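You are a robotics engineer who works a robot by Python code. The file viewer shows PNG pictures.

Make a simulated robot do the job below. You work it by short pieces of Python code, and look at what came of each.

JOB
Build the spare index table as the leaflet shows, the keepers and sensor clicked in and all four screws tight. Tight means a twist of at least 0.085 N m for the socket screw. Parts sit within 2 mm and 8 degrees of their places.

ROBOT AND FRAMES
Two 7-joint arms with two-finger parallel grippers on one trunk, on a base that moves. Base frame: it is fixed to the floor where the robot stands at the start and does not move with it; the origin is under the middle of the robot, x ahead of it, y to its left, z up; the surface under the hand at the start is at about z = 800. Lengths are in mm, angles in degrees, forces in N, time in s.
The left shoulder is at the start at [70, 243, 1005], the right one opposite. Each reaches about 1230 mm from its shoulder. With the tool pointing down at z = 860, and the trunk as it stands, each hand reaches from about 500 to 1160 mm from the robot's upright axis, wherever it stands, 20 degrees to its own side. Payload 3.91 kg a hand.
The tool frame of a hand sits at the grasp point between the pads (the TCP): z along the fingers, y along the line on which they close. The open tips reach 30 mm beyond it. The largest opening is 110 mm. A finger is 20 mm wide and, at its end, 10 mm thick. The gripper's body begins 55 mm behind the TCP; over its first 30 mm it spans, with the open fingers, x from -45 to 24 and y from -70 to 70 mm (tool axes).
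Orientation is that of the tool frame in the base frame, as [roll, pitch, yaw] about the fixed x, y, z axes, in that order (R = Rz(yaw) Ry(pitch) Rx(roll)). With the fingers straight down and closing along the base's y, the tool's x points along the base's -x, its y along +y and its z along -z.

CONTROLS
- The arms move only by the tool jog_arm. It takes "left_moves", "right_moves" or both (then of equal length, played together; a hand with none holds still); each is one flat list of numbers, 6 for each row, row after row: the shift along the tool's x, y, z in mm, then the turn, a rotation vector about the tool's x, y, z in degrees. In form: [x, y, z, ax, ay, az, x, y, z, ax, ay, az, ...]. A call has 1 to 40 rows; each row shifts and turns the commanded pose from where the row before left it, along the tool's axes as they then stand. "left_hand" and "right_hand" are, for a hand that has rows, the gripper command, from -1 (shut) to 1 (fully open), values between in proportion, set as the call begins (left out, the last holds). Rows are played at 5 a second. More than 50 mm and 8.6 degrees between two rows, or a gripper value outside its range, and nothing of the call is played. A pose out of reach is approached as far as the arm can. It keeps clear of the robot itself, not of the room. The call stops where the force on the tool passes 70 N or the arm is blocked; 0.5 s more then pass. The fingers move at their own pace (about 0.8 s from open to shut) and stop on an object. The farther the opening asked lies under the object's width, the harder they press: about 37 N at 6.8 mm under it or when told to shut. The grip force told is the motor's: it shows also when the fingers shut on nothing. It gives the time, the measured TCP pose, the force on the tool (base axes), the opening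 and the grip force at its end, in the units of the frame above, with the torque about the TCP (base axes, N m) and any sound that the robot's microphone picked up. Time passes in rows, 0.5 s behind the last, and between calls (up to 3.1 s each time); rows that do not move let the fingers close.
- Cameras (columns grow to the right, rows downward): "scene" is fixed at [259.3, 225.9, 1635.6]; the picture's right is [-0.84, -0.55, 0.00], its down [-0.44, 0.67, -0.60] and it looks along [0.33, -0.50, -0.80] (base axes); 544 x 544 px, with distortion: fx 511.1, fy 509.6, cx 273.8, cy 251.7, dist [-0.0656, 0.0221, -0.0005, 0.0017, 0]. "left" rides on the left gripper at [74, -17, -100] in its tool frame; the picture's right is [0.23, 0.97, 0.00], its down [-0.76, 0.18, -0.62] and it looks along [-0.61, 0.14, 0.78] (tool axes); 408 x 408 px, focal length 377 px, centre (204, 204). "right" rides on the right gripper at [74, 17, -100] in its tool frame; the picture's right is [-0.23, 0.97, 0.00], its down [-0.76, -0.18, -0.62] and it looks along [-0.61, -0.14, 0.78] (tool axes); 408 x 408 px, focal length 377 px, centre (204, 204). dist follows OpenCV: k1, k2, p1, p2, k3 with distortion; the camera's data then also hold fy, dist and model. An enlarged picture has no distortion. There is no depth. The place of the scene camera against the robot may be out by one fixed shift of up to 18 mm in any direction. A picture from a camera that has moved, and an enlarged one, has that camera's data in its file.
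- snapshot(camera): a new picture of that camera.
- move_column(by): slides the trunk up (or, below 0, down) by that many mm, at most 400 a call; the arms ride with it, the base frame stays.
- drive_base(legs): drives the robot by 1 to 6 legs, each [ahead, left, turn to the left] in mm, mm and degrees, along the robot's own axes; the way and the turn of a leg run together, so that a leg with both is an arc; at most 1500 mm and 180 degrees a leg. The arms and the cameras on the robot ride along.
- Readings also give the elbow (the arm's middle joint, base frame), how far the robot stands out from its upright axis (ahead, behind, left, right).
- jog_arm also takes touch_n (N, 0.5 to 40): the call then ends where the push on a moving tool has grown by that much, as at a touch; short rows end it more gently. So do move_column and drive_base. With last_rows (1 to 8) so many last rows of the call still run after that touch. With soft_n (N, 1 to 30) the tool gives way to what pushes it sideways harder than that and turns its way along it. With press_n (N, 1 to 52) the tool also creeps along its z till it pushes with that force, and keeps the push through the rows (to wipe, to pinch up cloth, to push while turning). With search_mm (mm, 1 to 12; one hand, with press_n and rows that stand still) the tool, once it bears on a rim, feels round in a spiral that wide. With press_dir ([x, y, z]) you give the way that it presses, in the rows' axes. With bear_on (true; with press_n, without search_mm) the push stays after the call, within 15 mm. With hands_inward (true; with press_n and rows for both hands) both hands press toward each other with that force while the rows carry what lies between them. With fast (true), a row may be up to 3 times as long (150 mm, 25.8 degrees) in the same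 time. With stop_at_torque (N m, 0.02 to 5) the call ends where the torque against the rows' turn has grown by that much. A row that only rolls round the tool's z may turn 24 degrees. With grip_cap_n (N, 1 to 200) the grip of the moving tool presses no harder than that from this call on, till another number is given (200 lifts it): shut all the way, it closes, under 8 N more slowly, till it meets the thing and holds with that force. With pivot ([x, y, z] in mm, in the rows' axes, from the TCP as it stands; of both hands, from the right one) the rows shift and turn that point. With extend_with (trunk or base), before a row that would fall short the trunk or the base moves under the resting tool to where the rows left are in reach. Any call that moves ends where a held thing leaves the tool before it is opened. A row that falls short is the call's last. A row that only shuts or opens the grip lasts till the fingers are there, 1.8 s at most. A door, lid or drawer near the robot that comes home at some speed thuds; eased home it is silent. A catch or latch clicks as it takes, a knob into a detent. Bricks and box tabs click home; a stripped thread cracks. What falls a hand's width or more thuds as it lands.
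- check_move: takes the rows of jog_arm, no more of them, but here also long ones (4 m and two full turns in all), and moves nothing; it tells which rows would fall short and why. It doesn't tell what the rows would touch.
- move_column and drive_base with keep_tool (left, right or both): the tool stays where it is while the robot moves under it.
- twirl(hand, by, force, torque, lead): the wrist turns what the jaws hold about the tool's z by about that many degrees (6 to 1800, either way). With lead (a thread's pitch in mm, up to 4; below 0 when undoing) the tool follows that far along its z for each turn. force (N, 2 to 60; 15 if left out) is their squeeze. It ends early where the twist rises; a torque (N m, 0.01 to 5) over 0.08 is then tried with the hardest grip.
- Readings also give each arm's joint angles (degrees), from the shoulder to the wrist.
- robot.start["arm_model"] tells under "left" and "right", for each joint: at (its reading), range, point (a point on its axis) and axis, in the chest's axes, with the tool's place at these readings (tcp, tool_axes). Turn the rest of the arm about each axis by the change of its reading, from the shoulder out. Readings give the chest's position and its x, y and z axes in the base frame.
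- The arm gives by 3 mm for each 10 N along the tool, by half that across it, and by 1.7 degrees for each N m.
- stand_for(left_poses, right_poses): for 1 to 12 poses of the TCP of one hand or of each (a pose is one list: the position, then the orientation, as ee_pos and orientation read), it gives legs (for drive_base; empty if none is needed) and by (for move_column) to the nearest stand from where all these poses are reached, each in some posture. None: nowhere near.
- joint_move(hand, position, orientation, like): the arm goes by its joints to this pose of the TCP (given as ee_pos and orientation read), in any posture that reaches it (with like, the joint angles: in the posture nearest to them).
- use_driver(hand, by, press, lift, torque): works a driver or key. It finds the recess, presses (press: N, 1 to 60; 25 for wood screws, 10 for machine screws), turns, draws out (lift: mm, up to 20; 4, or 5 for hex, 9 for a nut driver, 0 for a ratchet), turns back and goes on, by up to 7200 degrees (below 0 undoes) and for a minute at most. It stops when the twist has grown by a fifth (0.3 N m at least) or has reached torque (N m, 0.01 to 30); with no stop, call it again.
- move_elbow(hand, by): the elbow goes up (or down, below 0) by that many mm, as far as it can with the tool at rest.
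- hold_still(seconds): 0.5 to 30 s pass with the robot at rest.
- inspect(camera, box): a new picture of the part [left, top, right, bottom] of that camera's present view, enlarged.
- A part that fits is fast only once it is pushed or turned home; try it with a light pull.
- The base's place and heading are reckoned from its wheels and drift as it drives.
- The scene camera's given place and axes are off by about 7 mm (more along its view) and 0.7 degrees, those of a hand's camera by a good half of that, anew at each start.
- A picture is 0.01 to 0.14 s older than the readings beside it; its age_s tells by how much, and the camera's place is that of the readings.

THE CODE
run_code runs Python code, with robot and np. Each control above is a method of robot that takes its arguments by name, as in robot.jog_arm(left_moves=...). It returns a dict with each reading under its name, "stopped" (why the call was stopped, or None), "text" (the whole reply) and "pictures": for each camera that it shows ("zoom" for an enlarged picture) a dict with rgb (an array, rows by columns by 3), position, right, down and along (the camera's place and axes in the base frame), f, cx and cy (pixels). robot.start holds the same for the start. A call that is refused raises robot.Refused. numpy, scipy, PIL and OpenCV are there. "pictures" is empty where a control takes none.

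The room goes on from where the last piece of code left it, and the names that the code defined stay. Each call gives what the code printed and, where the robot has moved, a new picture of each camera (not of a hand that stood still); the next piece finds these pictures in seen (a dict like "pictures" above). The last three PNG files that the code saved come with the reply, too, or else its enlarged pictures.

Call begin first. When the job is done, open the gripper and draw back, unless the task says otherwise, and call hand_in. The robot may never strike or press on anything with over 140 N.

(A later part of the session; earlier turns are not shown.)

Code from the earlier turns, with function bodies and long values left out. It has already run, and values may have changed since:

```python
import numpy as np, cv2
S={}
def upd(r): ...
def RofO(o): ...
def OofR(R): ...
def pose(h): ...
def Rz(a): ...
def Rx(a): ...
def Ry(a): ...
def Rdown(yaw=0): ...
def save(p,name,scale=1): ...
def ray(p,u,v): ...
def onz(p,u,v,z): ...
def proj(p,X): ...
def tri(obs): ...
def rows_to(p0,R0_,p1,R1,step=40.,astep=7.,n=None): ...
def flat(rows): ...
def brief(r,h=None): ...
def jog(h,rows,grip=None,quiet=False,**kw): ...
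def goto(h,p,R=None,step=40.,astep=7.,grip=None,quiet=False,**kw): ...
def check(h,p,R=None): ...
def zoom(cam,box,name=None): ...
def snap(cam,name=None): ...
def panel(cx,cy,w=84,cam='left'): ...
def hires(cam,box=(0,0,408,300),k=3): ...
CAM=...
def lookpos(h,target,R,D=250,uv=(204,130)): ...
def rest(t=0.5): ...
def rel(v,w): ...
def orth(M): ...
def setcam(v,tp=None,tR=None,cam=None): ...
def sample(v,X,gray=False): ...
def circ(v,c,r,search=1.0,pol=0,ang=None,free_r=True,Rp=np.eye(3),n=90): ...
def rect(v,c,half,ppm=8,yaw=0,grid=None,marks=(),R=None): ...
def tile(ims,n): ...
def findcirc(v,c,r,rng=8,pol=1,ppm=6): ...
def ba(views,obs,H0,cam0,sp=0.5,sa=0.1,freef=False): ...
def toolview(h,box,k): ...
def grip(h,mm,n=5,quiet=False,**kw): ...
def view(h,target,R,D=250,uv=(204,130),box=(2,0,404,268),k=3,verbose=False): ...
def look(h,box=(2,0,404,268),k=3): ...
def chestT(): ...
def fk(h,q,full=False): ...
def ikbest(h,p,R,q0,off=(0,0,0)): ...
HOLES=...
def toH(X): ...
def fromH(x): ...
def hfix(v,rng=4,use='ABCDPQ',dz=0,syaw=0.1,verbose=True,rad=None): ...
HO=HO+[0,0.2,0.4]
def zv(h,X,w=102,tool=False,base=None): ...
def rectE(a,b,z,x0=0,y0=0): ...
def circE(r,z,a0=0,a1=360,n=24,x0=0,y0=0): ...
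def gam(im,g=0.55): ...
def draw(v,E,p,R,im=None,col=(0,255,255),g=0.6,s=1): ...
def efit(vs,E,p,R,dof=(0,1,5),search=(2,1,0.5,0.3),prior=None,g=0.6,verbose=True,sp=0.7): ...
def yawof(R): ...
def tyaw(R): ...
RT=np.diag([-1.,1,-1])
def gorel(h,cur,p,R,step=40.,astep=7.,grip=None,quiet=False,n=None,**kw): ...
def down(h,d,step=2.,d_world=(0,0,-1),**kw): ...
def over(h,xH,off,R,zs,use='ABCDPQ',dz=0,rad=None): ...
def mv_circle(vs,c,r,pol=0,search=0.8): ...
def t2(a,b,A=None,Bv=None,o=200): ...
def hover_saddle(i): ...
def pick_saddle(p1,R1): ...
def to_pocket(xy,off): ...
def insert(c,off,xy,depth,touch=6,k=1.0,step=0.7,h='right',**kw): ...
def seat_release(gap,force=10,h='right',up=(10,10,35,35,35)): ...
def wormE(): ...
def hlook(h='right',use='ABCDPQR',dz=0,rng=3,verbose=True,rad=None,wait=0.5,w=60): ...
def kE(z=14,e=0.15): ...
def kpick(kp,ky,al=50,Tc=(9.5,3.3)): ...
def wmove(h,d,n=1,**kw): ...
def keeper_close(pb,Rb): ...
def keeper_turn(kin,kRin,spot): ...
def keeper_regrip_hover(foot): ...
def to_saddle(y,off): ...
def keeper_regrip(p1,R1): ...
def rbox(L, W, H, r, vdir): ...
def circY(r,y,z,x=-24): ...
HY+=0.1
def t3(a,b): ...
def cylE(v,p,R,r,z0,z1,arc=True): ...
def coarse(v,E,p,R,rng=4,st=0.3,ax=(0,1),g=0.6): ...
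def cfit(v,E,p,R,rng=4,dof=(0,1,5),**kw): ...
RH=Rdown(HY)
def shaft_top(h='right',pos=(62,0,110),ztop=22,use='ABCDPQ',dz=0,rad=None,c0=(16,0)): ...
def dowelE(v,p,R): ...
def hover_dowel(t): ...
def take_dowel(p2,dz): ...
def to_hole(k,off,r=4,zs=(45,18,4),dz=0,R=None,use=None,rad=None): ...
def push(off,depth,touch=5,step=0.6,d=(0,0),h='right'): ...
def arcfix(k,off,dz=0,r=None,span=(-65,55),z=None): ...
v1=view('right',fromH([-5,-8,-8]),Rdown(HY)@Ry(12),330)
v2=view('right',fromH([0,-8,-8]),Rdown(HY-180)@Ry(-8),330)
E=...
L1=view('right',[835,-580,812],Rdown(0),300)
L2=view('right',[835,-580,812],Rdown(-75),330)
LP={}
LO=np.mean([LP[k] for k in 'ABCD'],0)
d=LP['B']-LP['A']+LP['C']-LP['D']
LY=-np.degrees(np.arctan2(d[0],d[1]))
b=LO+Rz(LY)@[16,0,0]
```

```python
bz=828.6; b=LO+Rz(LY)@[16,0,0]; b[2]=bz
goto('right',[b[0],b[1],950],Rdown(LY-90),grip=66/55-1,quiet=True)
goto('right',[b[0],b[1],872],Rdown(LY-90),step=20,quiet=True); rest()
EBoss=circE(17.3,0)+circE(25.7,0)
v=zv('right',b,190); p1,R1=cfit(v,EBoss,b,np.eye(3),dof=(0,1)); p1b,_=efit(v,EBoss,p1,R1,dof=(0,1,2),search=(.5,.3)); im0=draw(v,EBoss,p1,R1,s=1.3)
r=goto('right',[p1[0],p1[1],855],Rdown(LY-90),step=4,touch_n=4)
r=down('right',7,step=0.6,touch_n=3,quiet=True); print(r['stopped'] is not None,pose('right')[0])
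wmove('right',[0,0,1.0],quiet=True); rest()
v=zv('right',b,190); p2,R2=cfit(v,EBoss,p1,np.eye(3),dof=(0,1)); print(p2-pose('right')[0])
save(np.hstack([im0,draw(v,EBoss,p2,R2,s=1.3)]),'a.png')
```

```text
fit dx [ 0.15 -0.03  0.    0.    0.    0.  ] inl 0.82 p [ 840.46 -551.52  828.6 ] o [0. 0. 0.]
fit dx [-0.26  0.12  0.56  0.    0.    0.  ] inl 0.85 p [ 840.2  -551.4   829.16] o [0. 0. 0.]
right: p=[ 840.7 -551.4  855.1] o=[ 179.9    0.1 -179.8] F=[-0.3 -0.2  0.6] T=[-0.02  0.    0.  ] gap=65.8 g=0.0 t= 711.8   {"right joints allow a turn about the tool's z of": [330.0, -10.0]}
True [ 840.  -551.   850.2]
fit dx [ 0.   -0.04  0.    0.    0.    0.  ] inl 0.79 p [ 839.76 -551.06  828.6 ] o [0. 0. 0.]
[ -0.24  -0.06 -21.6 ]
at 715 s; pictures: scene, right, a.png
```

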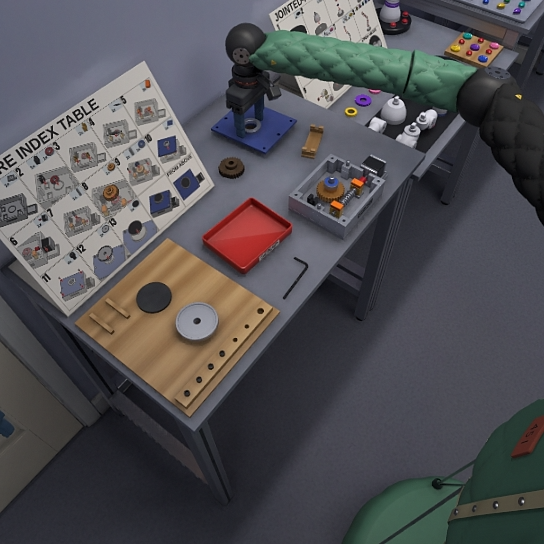

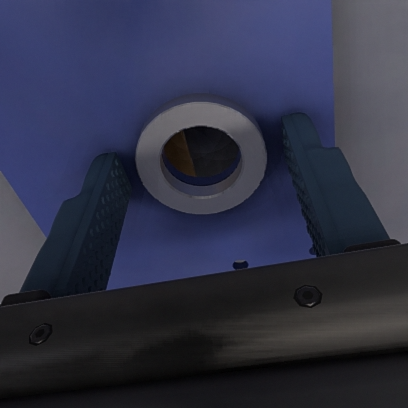

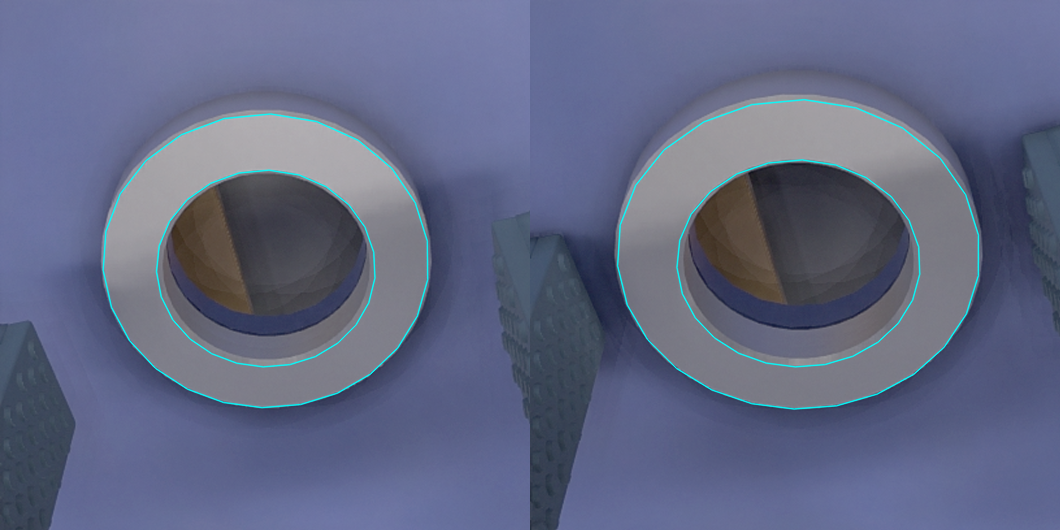

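```python
print(S['right_contact_force'])
wmove('right',[0,0,0.5])
grip('right',0,n=4); zg=pose('right')[0][2]
wmove('right',[0,0,10],n=5); wmove('right',[0,0,40],n=5); r=rest(1.5); brief(r,'right')
v=toolview('right',(2,0,404,268),3)
RL=RT@Rz(90)   # lid frame in the tool
pl=np.array([0,0,zg-820.6])-RL@[16,0,0]
ELid=circE(17.3,8,x0=16)+circE(25.7,8,x0=16)+[([69,20,0],[69,52,0]),([-69,-30,0],[-69,15,0])]
save(draw(v,ELid+circE(4.25,0,x0=20,y0=-71)+rectE(138,158,0),pl,RL),'a.png'); print(pl)
```

```text
[-0.1, 0.3, 0.3]
right: p=[ 839.1 -551.6  852.9] o=[ 179.9    0.1 -179.8] F=[-0.1  0.  -0.6] T=[-0.02 -0.03 -0.01] gap=65.8 g=0.1 t= 715.7   {"right joints allow a turn about the tool's z of": [330.0, -10.0]}
right: p=[ 839.1 -551.4  853.2] o=[-179.8    0.2 -179.4] F=[-1.4 -1.   2. ] T=[-0.01  0.02  0.  ] gap=51.4 g=37.0 t= 717.1   {"right joints allow a turn about the tool's z of": [330.0, -10.0]}
right: p=[ 839.1 -549.4  861.8] o=[-179.9    0.2 -179.4] F=[-0.1 -0.4 -4.3] T=[ 0.06 -0.03  0.02] gap=51.4 g=37.0 t= 718.5   {"right joints allow a turn about the tool's z of": [330.0, -10.0]}
right: p=[ 840.4 -550.6  901.3] o=[-179.9    0.1 -179.4] F=[-0.3  0.4 -3.5] T=[ 0.05 -0.02 -0.01] gap=51.4 g=36.8 t= 719.8   {"right joints allow a turn about the tool's z of": [330.0, -10.0]}
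right: p=[ 840.4 -550.7  901.2] o=[-179.9    0.1 -179.4] F=[-0.2  0.8 -3. ] T=[0.05 0.01 0.02] gap=51.4 g=37.4 t= 721.3   
[  0.  -16.   32.6]
at 721 s; pictures: scene, right, a.png
```

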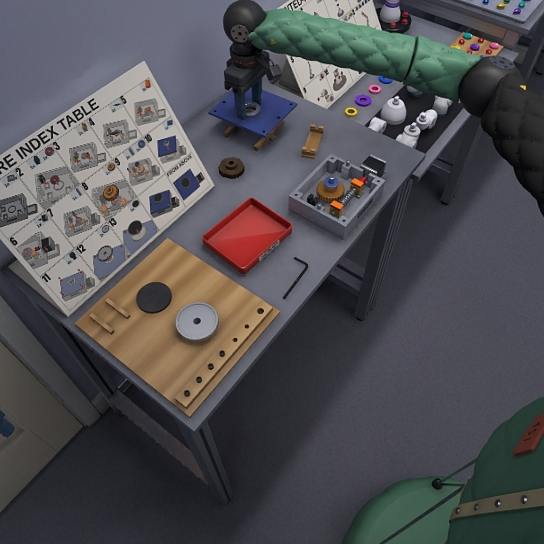

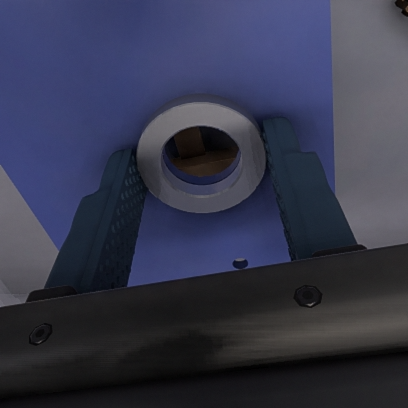

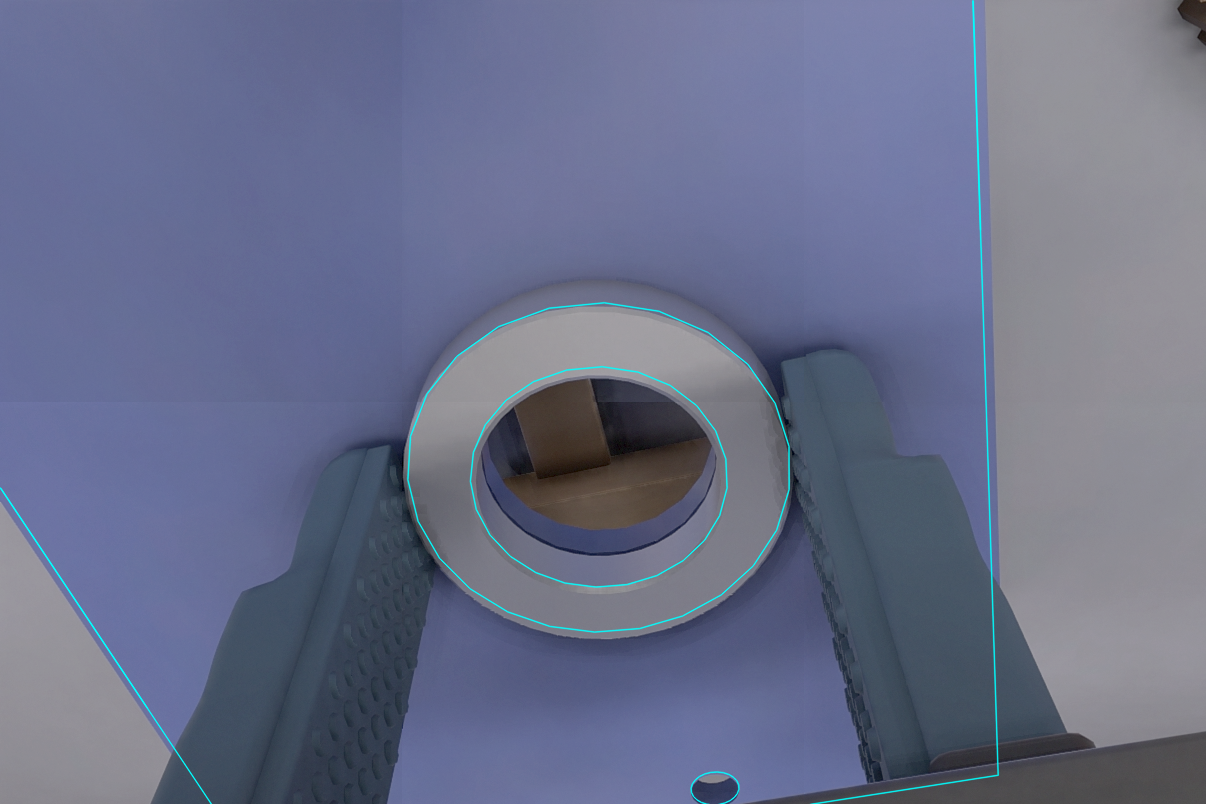

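```python
ELid=circE(17.3,8,0,360,48,x0=16)+circE(26,7.5,200,340,24,x0=16)+[([70,-2,0],[70,45,0]),([-70,-38,0],[-70,-5,0])]+circE(4.25,0,-30,200,12,x0=20,y0=-71)
p4,R4=efit(v,ELid,pl+[0,0,-1],RL,dof=(0,1,2,5),search=(1.5,0.8,.4,.3),sp=0.5)
p5,R5=efit(v,ELid,p4,R4,dof=(0,1,2,3,4,5),search=(.4,.3),sp=0.5)
print(p4+R4@[16,0,0],p5+R5@[16,0,0])
save(draw(v,ELid,p4,R4)[250:,0:1100],'a.png')
```

```text
fit dx [ 0.03 -1.32 -0.82  0.    0.   -0.23] inl 0.78 p [ -1.32 -15.97  32.42] o [180.     0.    90.23]
fit dx [-0.2   0.4   0.57  0.86 -0.36  0.23] inl 0.94 p [ -0.91 -16.17  31.84] o [-179.14    0.36   90.  ]
[-1.38  0.03 32.42] [-0.91 -0.17 31.74]
at 721 s; pictures: a.png
```

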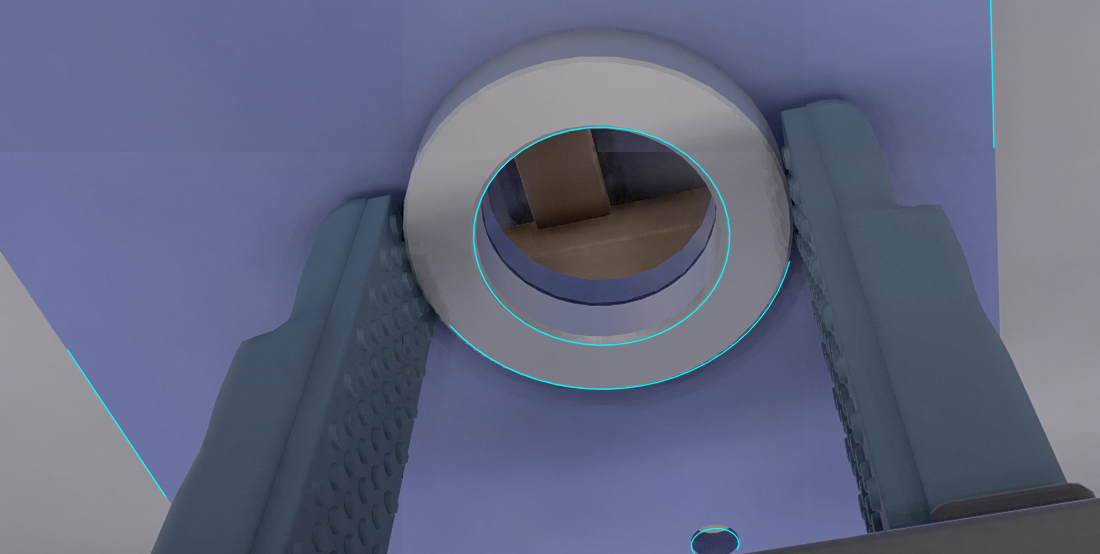

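```python
RLid=Rz(HY)@R5.T; off=p5+R5@[16,0,-5.5]; print(off,OofR(RLid))
wmove('right',[0,0,60],n=3,quiet=True)
goto('right',fromH([16,0,80])-RLid@off,RLid,step=25,astep=5,quiet=True); rest()
goto('right',fromH([16,0,35])-RLid@off,RLid,step=10,touch_n=4,quiet=True); rest()
r=goto('right',fromH([16,0,15.5])-RLid@off,RLid,step=3,touch_n=4); rest()
tp,tR=pose('right'); print(toH(tp+tR@off))
X=fromH([16.3,0,8]); v=zv('right',fromH([16,0,20]),130)
im=draw(v,circE(13,0)+circE(9.3,0)+circE(5,14),X,Rz(HY),s=1.5); draw(v,ELid[:48],tp+tR@p5,tR@R5,im,(255,255,0),s=1.5)
save(np.hstack([draw(v,[],X,R1,s=1.5),im]),'a.png')
```

```text
[-0.83 -0.14 37.24] [-179.64    0.86   86.49]
right: p=[ 568.5 -467.3  900.4] o=[-180.     0.7   86.4] F=[-0.3 -0.5 -3.3] T=[-0.01 -0.05 -0.01] gap=51.4 g=36.9 t= 731.7   {"right joints allow a turn about the tool's z of": [210.0, -130.0]}
[15.67 -0.7  16.15]
at 732 s; pictures: scene, right, a.png
```

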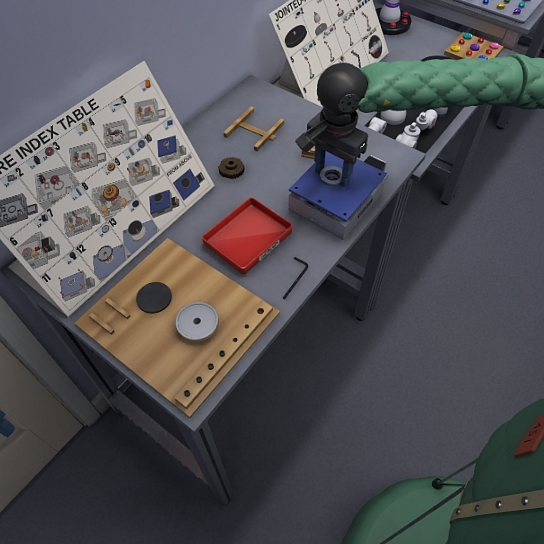

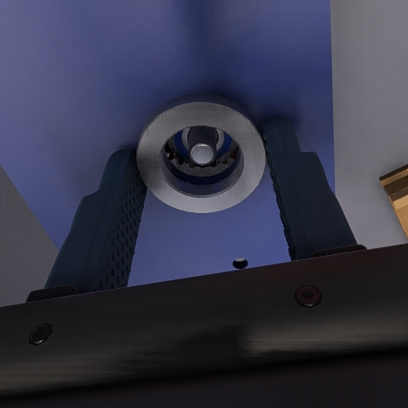

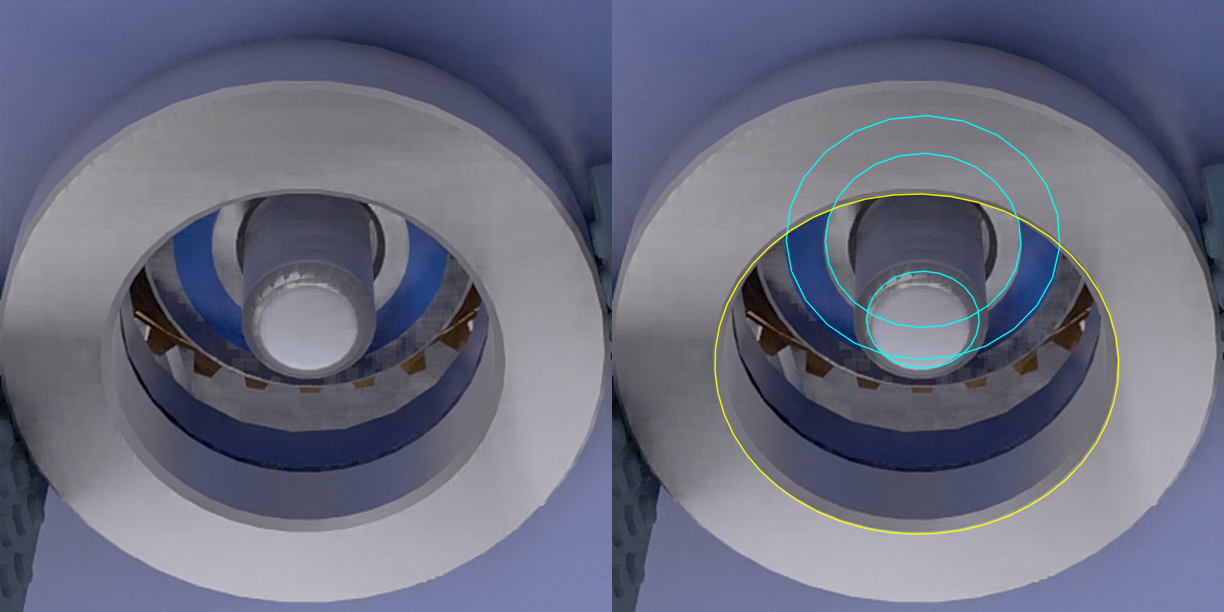

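```python
hp=push(off,20,touch=6,step=0.55,d=(0.3,0.4))
v=zv('right',[0,0,30],130,tool=True); save(gam(v['rgb'],0.6),'a.png')
z=zoom('scene',[285,150,395,250],'b.png')
```

```text
stop None F [0.0, 0.3, -3.1] T [0.0, -0.03, 0.0] held point (reading) [16.05  0.3  -0.55]
at 740 s; pictures: scene, right, a.png, b.png
```

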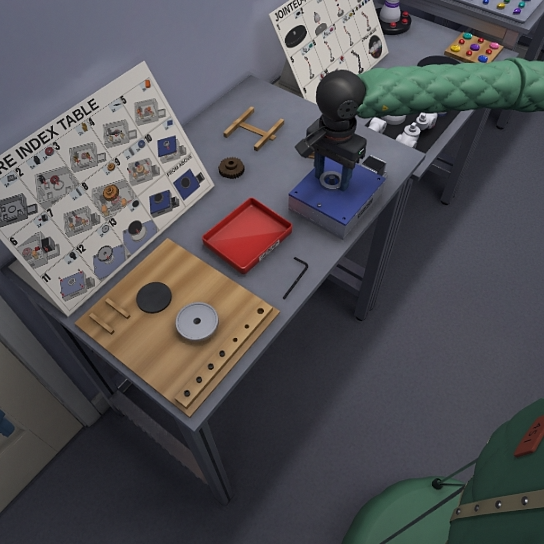

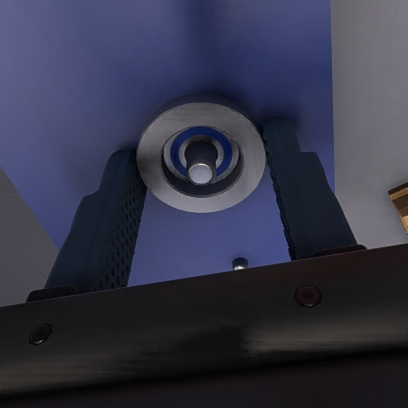

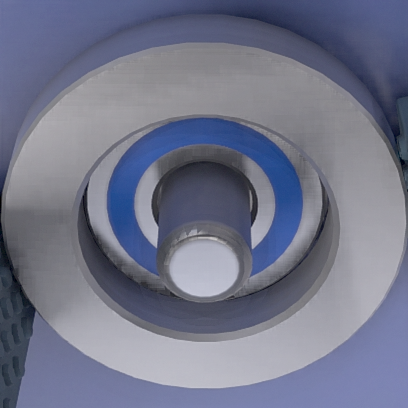

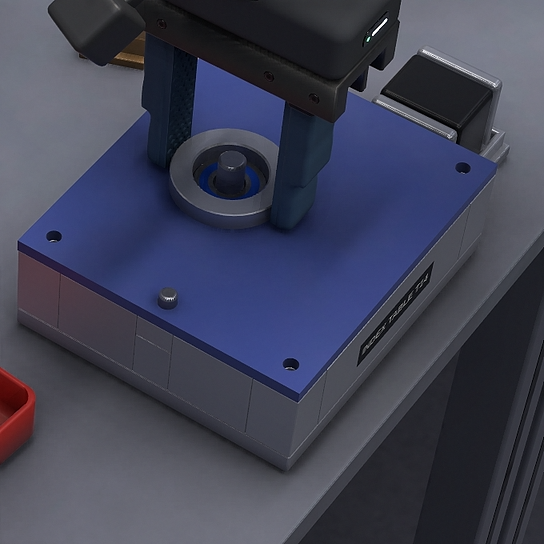

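```python
seat_release(62,force=10)
grip('right',110,n=1,quiet=True)
v1=view('right',fromH([0,0,0]),Rdown(HY-90),340); v2=view('right',fromH([-5,0,0]),Rdown(HY),340)
for k in 'ABCD':
    X=fromH(np.array(HOLES[k][0])+[0,0,5]); ob=[]
    for vv in (v1,v2):
        cc,s=findcirc(vv,X,3.3,4); f=circ(vv,cc,3.3,0.5,pol=1) if s>0.4 else None
        if f: ob.append((vv,*proj(vv,f[0])[0])); print(k,round(f[1],2),toH(f[0]),end='; ')
    if len(ob)==2: X,e=tri(ob); print(toH(X),e)
    else: print()
save(v2['rgb'][50:700,100:1100],'a.png',0.8)
```

```text
seat None [0.6, 0.2, -3.1] [16.02  2.   36.38]
A 3.31 [-58.71 -69.38   5.  ]; A 3.35 [-57.07 -68.62   5.  ]; [-57.91 -67.7    7.39] [0.08, 0.08]
B 3.36 [-58.52  69.33   5.  ]; B 3.37 [-56.95  70.02   5.  ]; [-57.75  69.85   7.25] [0.11, 0.11]
C 3.38 [60.05 69.09  5.  ]; C 3.33 [61.77 69.96  5.  ]; [59.89 69.72  7.52] [0.07, 0.07]
D 3.33 [ 59.9  -69.74   5.  ]; D 3.33 [ 61.58 -68.72   5.  ]; [ 59.7  -67.82   7.58] [0.0, 0.0]
at 750 s; pictures: scene, right, a.png
```

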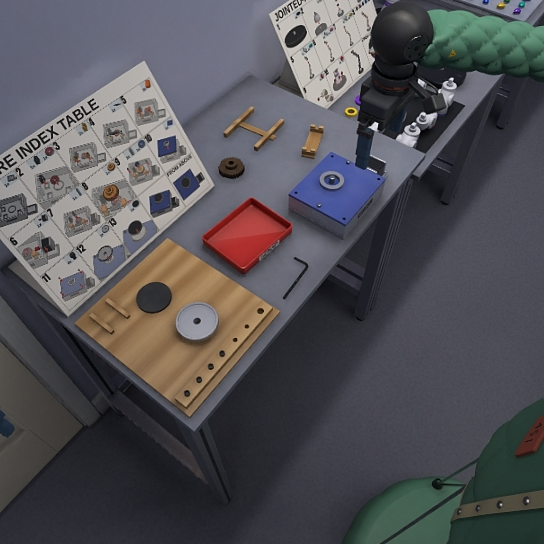

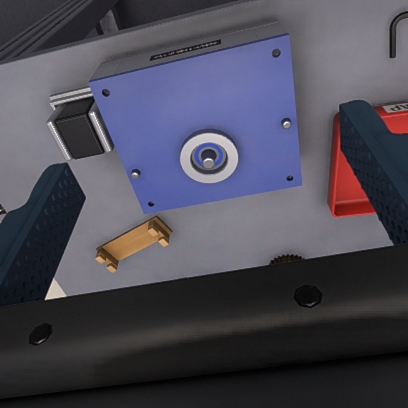

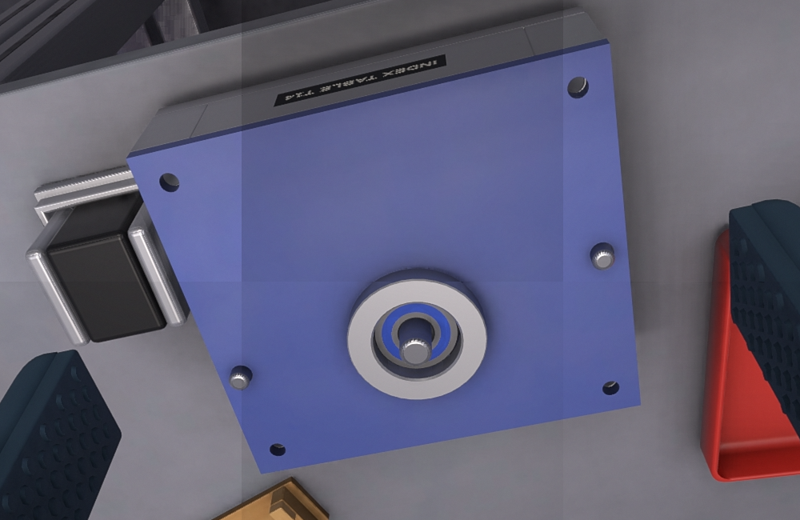

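```python
R=Rdown(HY)@Ry(-22)
goto('right',lookpos('right',fromH([-70,0,0]),R,300),R); rest()
ims=[]
for y in (69,-69):
    v=zv('right',fromH([-70,y,-5]),68)
    ims.append(rect(v,fromH([-70,y,-5]),(18,18),14,grid=5,R=Rz(HY)@np.array([[0,0,-1],[0,1,0],[1,0,0.]])))
save(tile(ims,2),'a.png')
```

```text
right: p=[ 404.4 -443.9  994.1] o=[179.9  15.5 176.4] F=[-1.2  0.  -0.2] T=[ 0.04 -0.01  0.01] gap=109.6 g=0.2 t= 751.5   {'right hand out of reach, approached as far as the arm can': 'row 3 (row 3: joint 4 at its end (1 is at the shoulder); short by 6.0 mm and 1.0 degrees)', "right joints allow a turn about the tool's z of": [290.0, -50.0]}
at 752 s; pictures: scene, right, a.png
```

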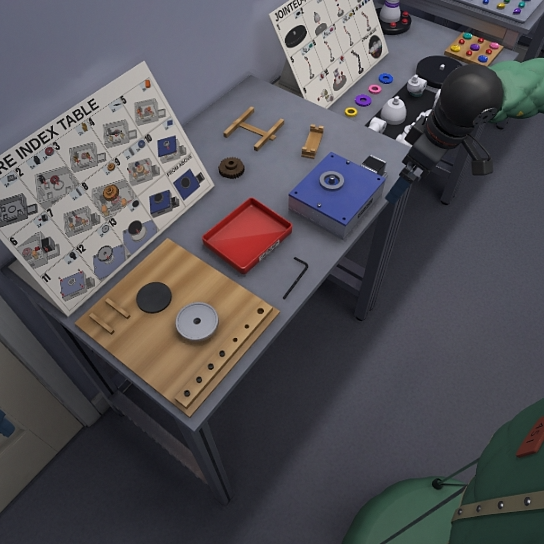

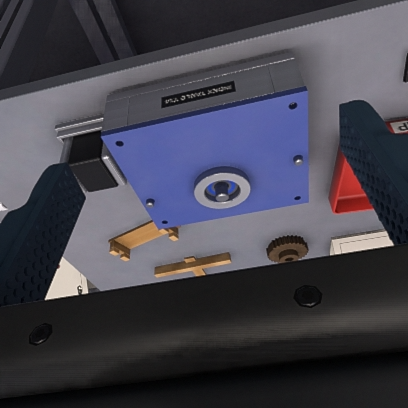

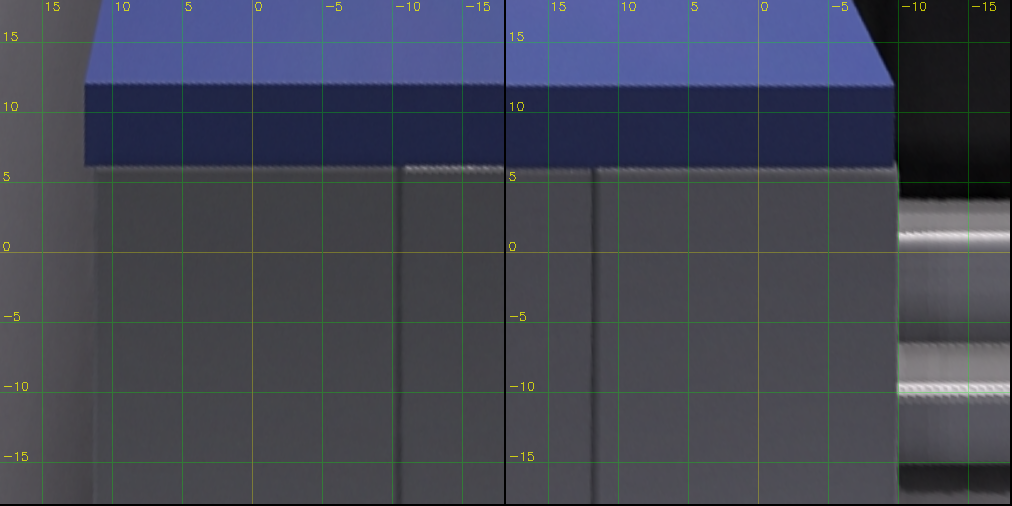

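```python
R=Rdown(HY)@Ry(26)
ims=[]
for k in 'ABCD':
    X=fromH(np.array(HOLES[k][0])+[0,0,6])
    goto('right',X-R@CAM['right'][0]+[0,0,235],R,quiet=True); rest()
    v=zv('right',X,60); cc,s=findcirc(v,X,3.3,3.5); f=circ(v,cc,3.3,0.5,pol=1); print(k,toH(f[0]),f[1:],toH(v['position']),pose('right')[0][2])
    ims.append(gam(rect(v,f[0],6,28,HY,grid=1),0.5))
save(tile(ims,4),'a.png')
```

```text
A [-58.57 -68.39   6.  ] (np.float64(3.2565593302383378), 0.8444444444444444) [-57.84 -69.57 240.85] 958.6
B [-58.48  69.89   6.  ] (np.float64(3.2709015268000403), 0.9) [-58.08  69.07 240.2 ] 958.1
C [58.59 69.46  6.  ] (np.float64(3.258223230032434), 0.9666666666666667) [ 58.49  70.07 242.11] 960.0
D [ 58.43 -68.88   6.  ] (np.float64(3.2442115233090876), 0.8888888888888888) [ 56.07 -69.3  240.8 ] 958.6
at 761 s; pictures: scene, right, a.png
```

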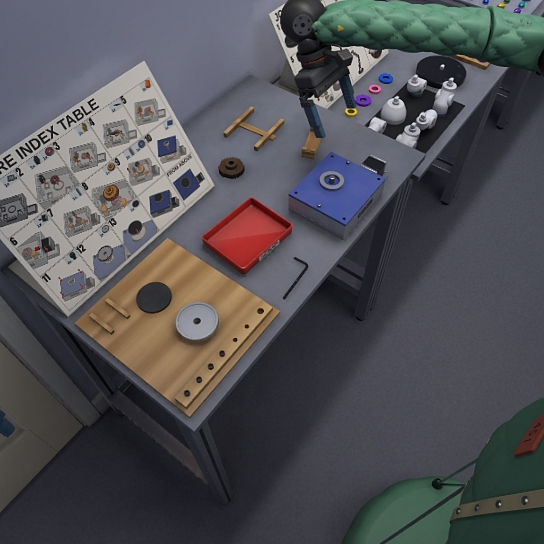

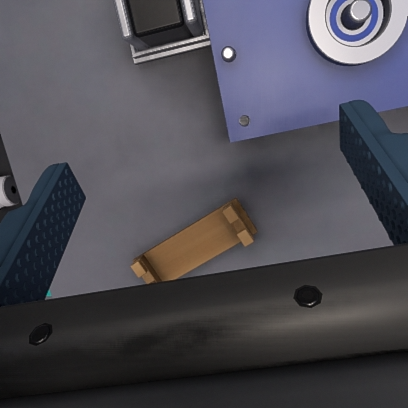

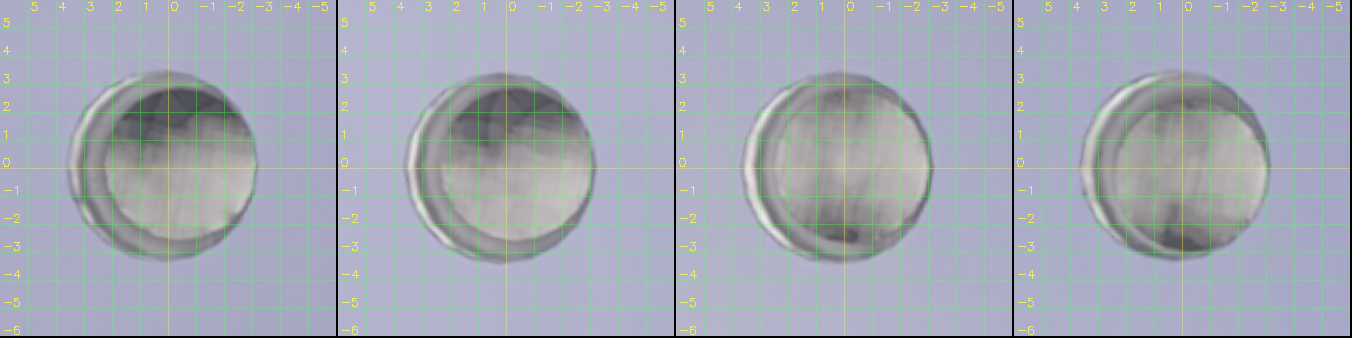

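```python
SC=[np.array(x) for x in ([537.5,-34.2,824.5],[539.2,-3.8,824.5],[541.2,26.0,824.5],[542.7,55.6,824.5])]
def screwE(v,p,R):
    E,a=cylE(v,p,R,5,-5.3,-1); return E+circE(5,-0.6,a+100,a+260,12)+circE(5,-5.6,a-80,a+80,12)
def hover_screw(t):
    goto('right',[t[0],t[1]-60,960],Rdown(0),grip=22/55-1,quiet=True)
    goto('right',[t[0],t[1],866],Rdown(0),step=25,quiet=True); rest()
    v=zv('right',t-[0,0,3],80); E=screwE(v,t,np.eye(3)); p1,R1=cfit(v,E,t,np.eye(3),dof=(0,1),rng=4.5); im0=draw(v,E,p1,R1,g=0.45)
    r=goto('right',[p1[0],p1[1],853],Rdown(0),step=4,touch_n=4,quiet=True)
    r=down('right',8,step=0.5,touch_n=2.5,quiet=True); print('touch',r['stopped'] is not None,pose('right')[0])
    wmove('right',[0,0,1.1],quiet=True); rest(); print(S['right_contact_force'])
    v=zv('right',[0,0,27],80,tool=True); pt=np.array([0,0,25.]); E=screwE(v,pt,RT); p2,R2=cfit(v,E,pt,RT,dof=(0,1),rng=2.5)
    save(np.hstack([im0,draw(v,E,p2,R2,g=0.45)]),'a.png'); return p2
goto('right',[580,-350,1000],Rdown(0),quiet=True)
p2=hover_screw(SC[0])
```

```text
fit dx [ 0.12 -0.04  0.    0.    0.    0.  ] inl 0.92 p [538.52 -35.74 824.5 ] o [0. 0. 0.]
touch True [537.9 -35.4 849.3]
[0.1, -0.5, -0.4]
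fit dx [-0.08 -0.05  0.    0.    0.    0.  ] inl 0.83 p [ 0.48 -0.45 25.  ] o [180.   0. 180.]
at 772 s; pictures: scene, right, a.png
```

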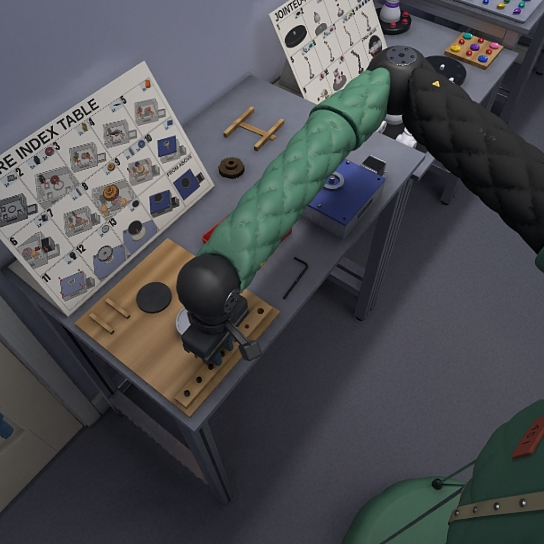

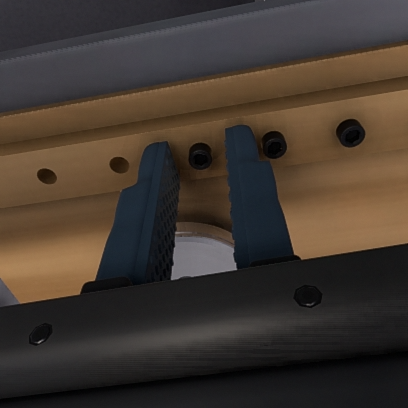

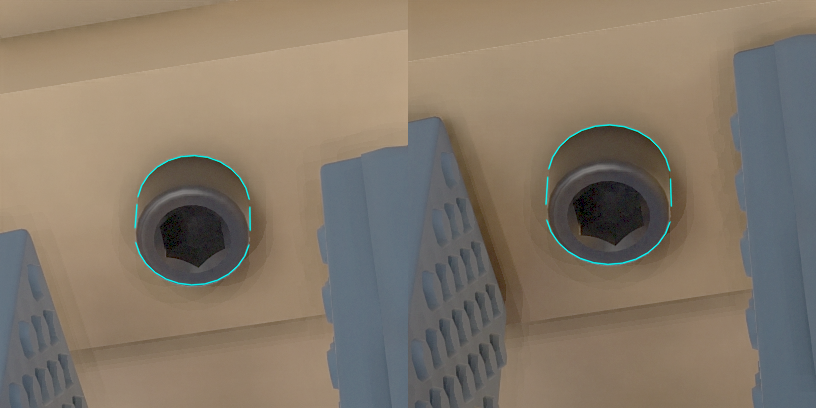

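```python
def take_screw(p2):
    if np.hypot(p2[0],p2[1])>0.35: jog('right',[[p2[0]*0.8,p2[1]*0.8,0,0,0,0]],quiet=True)
    grip('right',0,n=4)
    r=wmove('right',[0,0,16],n=8,touch_n=8,quiet=True); print(r['stopped']); r=wmove('right',[0,0,90],n=3,quiet=True); rest()
    v=zv('right',[0,0,32],68,tool=True); pt=np.array([0,0,25.])
    E,a=cylE(v,pt,RT,5,-5.3,-1); E=circE(5,-0.6,a+135,a+225,8)+circE(5,-5.6,a-55,a+35,8)
    p3,R3=cfit(v,E,pt,RT,dof=(0,1),rng=1.8,sp=0.3)
    save(np.hstack([draw(v,[],p3,R3,s=1.3,g=0.45),draw(v,E+circE(3,-17,a-80,a+80,8),p3,R3,s=1.3,g=0.45)]),'b.png'); return p3
p3=take_screw(p2)
```

```text
right: p=[537.5 -35.3 850.7] o=[179.9   0.3 179.5] F=[ 0.  -0.2 -0.3] T=[-0.01  0.    0.  ] gap=8.2 g=37.0 t= 773.8   {"right joints allow a turn about the tool's z of": [260.0, -80.0]}
None
fit dx [0.09 0.12 0.   0.   0.   0.  ] inl 0.98 p [ 0.51 -0.18 25.  ] o [180.   0. 180.]
at 778 s; pictures: scene, right, b.png
```

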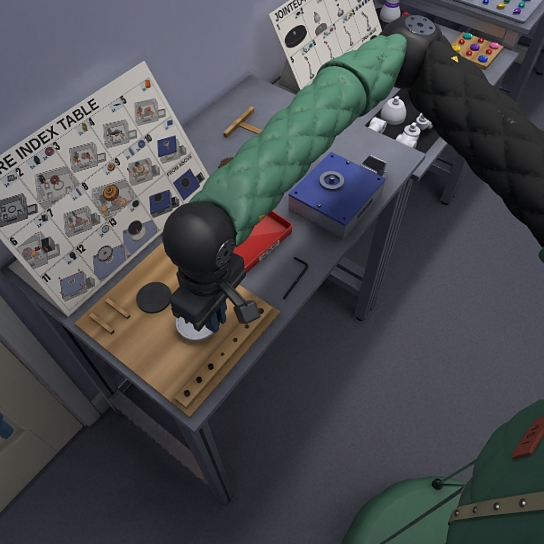

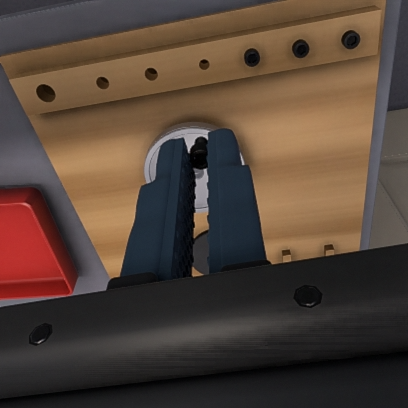

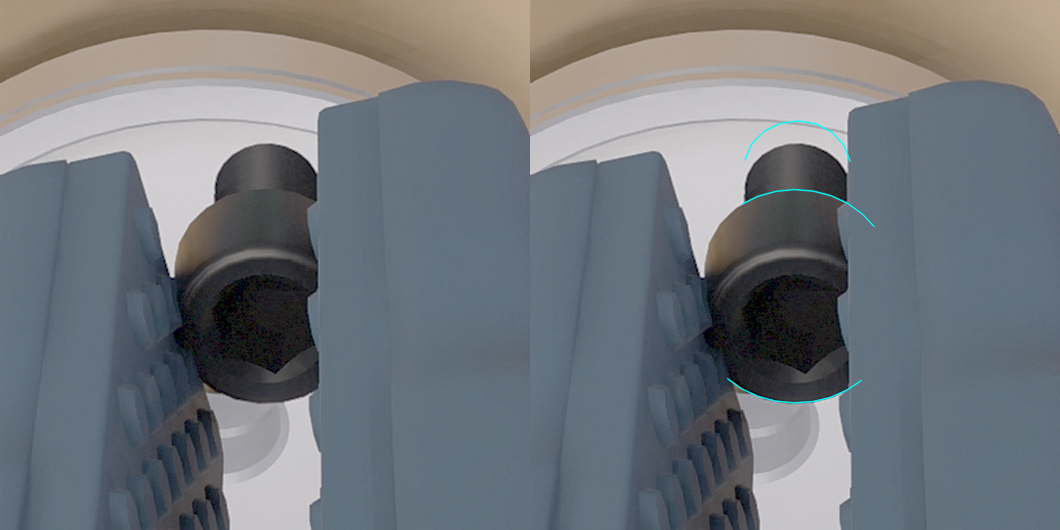

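```python
RAD={k:3.35 for k in 'ABCD'}
def to_screwhole(k,off,lid=(0,0.5)):
    xy=np.array(HOLES[k][0][:2],float)
    goto('right',[560,-330,980],RH,quiet=True)
    goto('right',fromH([xy[0],xy[1],60])-RH@off,RH,quiet=True); rest()
    goto('right',fromH([xy[0],xy[1],24])-RH@off,RH,step=12,quiet=True,touch_n=4); rest()
    X=fromH([xy[0]+lid[0],xy[1]+lid[1],6]); v=zv('right',X,60); cc,s=findcirc(v,X,3.35,3.5); f=circ(v,cc,3.35,0.5,pol=1); print(s,f[1:],X-f[0])
    assert s>0.4
    tp,tR=pose('right'); c=(tp+X-f[0],tR)
    gorel('right',c,X+[0,0,3.5]-RH@off,RH,step=4,touch_n=4,quiet=True); rest()
    hp,im=arcfix(k,off,dz=6,r=3.35); save(im,'a.png'); return hp-[xy[0],xy[1],0]
off=p3+[0,0,15]
e=to_screwhole('B',off); print(e)
```

```text
0.29711967546297374 (np.float64(3.379090124435903), 0.6666666666666666) [-0.3   1.09  0.  ]
Traceback (most recent call last):
  File "code119", line 14, in <module>
    e=to_screwhole('B',off); print(e)
  File "code119", line 9, in to_screwhole
    assert s>0.4
           ^^^^^
AssertionError
at 785 s; pictures: scene, right, 1269_zoom.png
```

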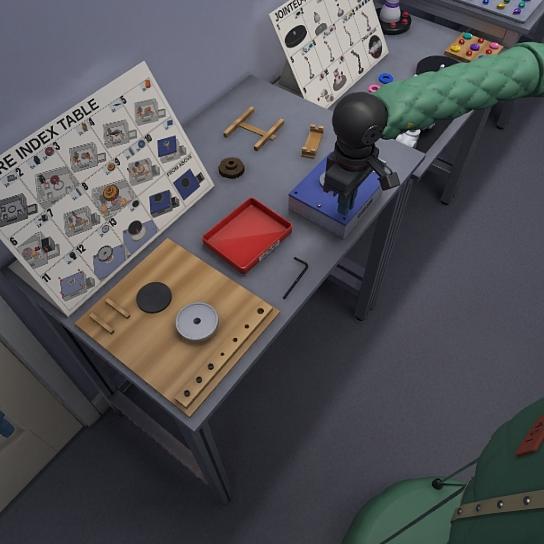

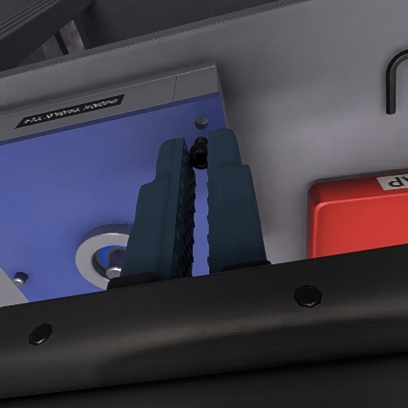

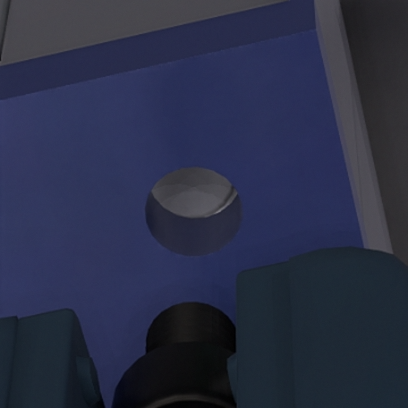

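```python
def screw_align(k,off,lid=(0,0.5)):
    xy=np.array(HOLES[k][0][:2],float)
    X=fromH([xy[0]+lid[0],xy[1]+lid[1],6]); v=zv('right',X,60); E=circE(3.35,0)
    p,_=cfit(v,E,X,np.eye(3),dof=(0,1),rng=3.6,sp=0.3); im0=draw(v,E,p,np.eye(3))
    tp,tR=pose('right'); c=(tp+X-p,tR)
    gorel('right',c,X+[0,0,4]-RH@off,RH,step=4,touch_n=4,quiet=True); rest()
    hp,im=arcfix(k,off,dz=6,r=3.35); save(np.hstack([im0,im]),'a.png'); return hp-[xy[0],xy[1],0]
def to_screwhole(k,off,lid=(0,0.5)):
    xy=np.array(HOLES[k][0][:2],float)
    goto('right',[560,-330,980],RH,quiet=True)
    goto('right',fromH([xy[0],xy[1],60])-RH@off,RH,quiet=True); rest()
    goto('right',fromH([xy[0],xy[1],24])-RH@off,RH,step=12,quiet=True,touch_n=4); rest()
    return screw_align(k,off,lid)
e=screw_align('B',off); print(e)
```

```text
fit dx [-0.01  0.11  0.    0.    0.    0.  ] inl 1.0 p [ 498.83 -394.73  853.22] o [0. 0. 0.]
held point by the hole edge [-58.46  68.1    9.98] corr [ 0.05 -1.26  0.  ]
[ 0.54 -0.9   9.98]
at 787 s; pictures: scene, right, a.png
```

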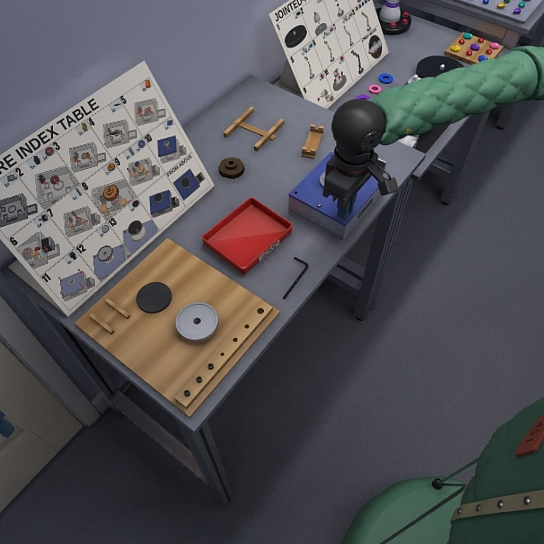

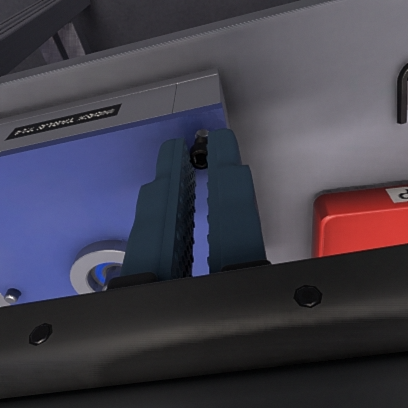

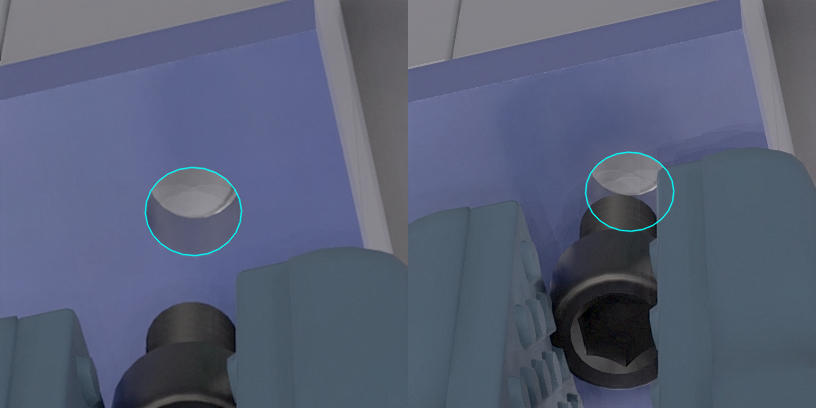

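```python
def screw_in(k,off,e,aim=(0,-0.25)):
    xy=np.array(HOLES[k][0][:2],float); aim=np.array(aim)
    for i in range(3):
        d=aim-e[:2]
        if np.linalg.norm(d)<0.4: break
        wmove('right',Rz(HY)@[d[0]*0.75,d[1]*0.75,0],quiet=True); rest()
        hp,im=arcfix(k,off,dz=6,r=3.35); e=hp-[xy[0],xy[1],0]
    d=aim-e[:2]
    hp=push(off,e[2]+2.5,touch=3,step=0.5,d=d*0.5)
    v=zv('right',[0,0,32],68,tool=True); save(gam(v['rgb'],0.5),'a.png'); return hp
hp=screw_in('B',off,e)
```

```text
held point by the hole edge [-58.45  68.09   9.98] corr [ 0.05 -1.26  0.  ]
held point by the hole edge [-61.47  69.66   9.38] corr [-1.76 -0.91  0.  ]
held point by the hole edge [-57.95  68.26  10.18] corr [ 0.47 -0.23  0.  ]
stop None F [-0.2, 3.6, 0.2] T [0.07, -0.01, -0.01] held point (reading) [-57.95  67.9    0.48]
at 795 s; pictures: scene, right, a.png
```

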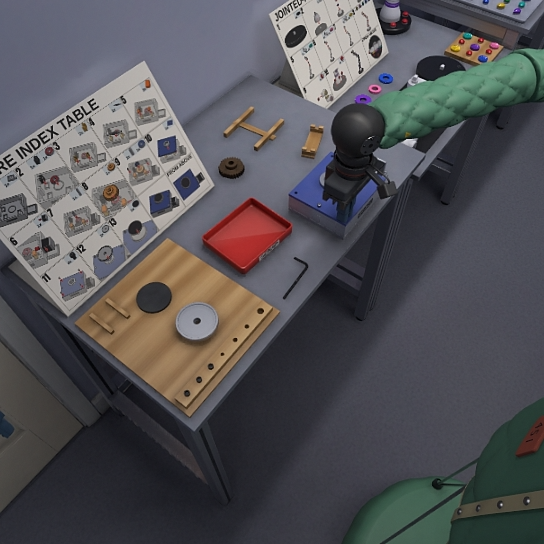

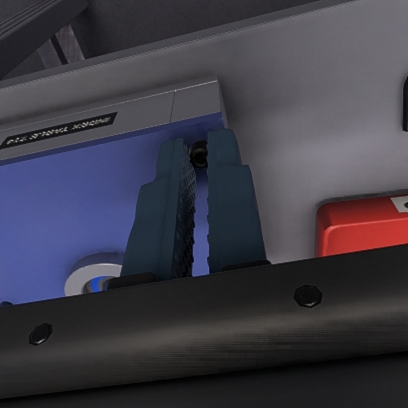

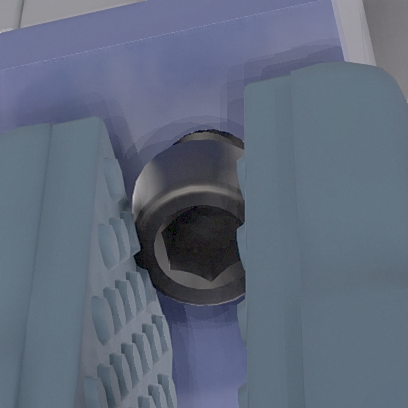

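```python
r=rest(1); print(r['right_contact_force'])
wmove('right',[0,0.45,0],quiet=True); r=rest(1); print(r['right_contact_force'],toH(pose('right')[0]+pose('right')[1]@off))
hp=push(off,3.5,touch=4,step=0.35)
r=rest(1); brief(r,'right')
v=zv('right',[0,0,32],68,tool=True); save(gam(v['rgb'],0.5),'a.png')
```

```text
[-0.5, 3.9, -0.6]
[-3.9, 0.6, 1.9] [-58.02  67.69   0.58]
stop None F [-1.8, -1.5, 1.6] T [-0.01, 0.04, -0.01] held point (reading) [-57.96  67.65   0.58]
right: p=[ 500.  -395.3  887.8] o=[-179.7    0.   176.4] F=[-1.2 -3.6  1.7] T=[-0.07  0.09  0.01] gap=8.2 g=37.2 t= 799.6
at 800 s; pictures: scene, a.png
```

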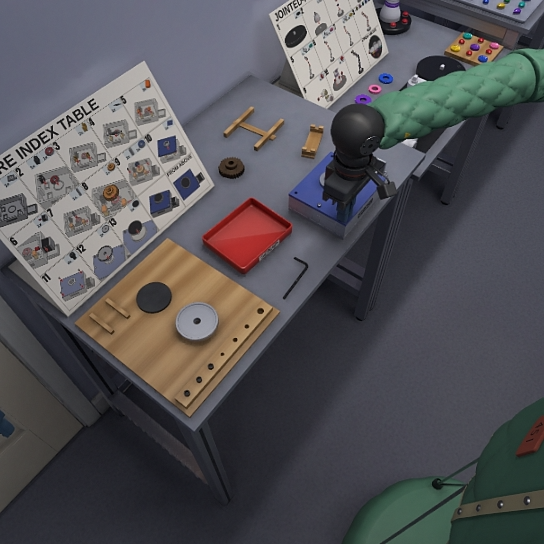

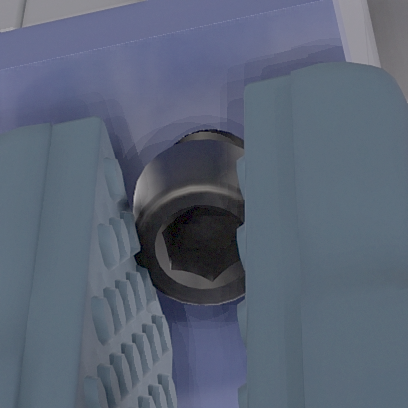

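```python
r=upd(robot.twirl(hand='right',by=360,force=15,lead=1.0,torque=0.12)); print(r['text'])
print(toH(pose('right')[0]))
v=zv('right',[0,0,32],68,tool=True); save(gam(v['rgb'],0.5),'a.png')
z=zoom('scene',[325,190,365,230],'b.png')
```

```text
time_s: 816.2
left_ee_pos: [530.7, 311.4, 1210.4]
left_orientation: [-179.8, -0.3, -180.0]
left_contact_force: [-0.4, 0.4, -0.1]
left_mean force: [-0.05, 0.1, 0.03]
left_ft_torque: [0.0, -0.01, 0.02]
left_finger_gap: 110.0
left_grasp_force: 0.0
left_joint angles: [119.5, 65.0, -86.8, 114.5, -65.0, 111.0, -125.4]
left_elbow: [229.0, 667.5, 1211.3]
right_ee_pos: [499.4, -393.6, 888.0]
right_orientation: [179.9, 0.1, -3.6]
right_contact_force: [-0.1, 0.3, -0.2]
right_mean force: [-0.29, -0.48, -0.54]
right_ft_torque: [0.03, -0.01, -0.01]
right_finger_gap: 16.5
right_grasp_force: 0.0
right_joint angles: [68.7, 71.2, -65.7, 130.8, -92.7, 97.4, 61.6]
right_elbow: [198.8, -793.4, 1017.7]
trunk travel left (down, up): [-525.0, 415.0]
robot x, y, heading: [-70.8, -51.1, -0.1]
stands out: [668.0, 270.0, 802.0, 832.0]
chest position: [-62.0, -49.6, 1078.6]
chest axes: [[1.0, 0.0002, -0.0071], [-0.0002, 1.0, 0.0001], [0.0071, -0.0001, 1.0]]
fingers rolled: 360.0
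strokes: 3
[-58.15  69.59  40.78]
at 816 s; pictures: scene, right, a.png, b.png
```

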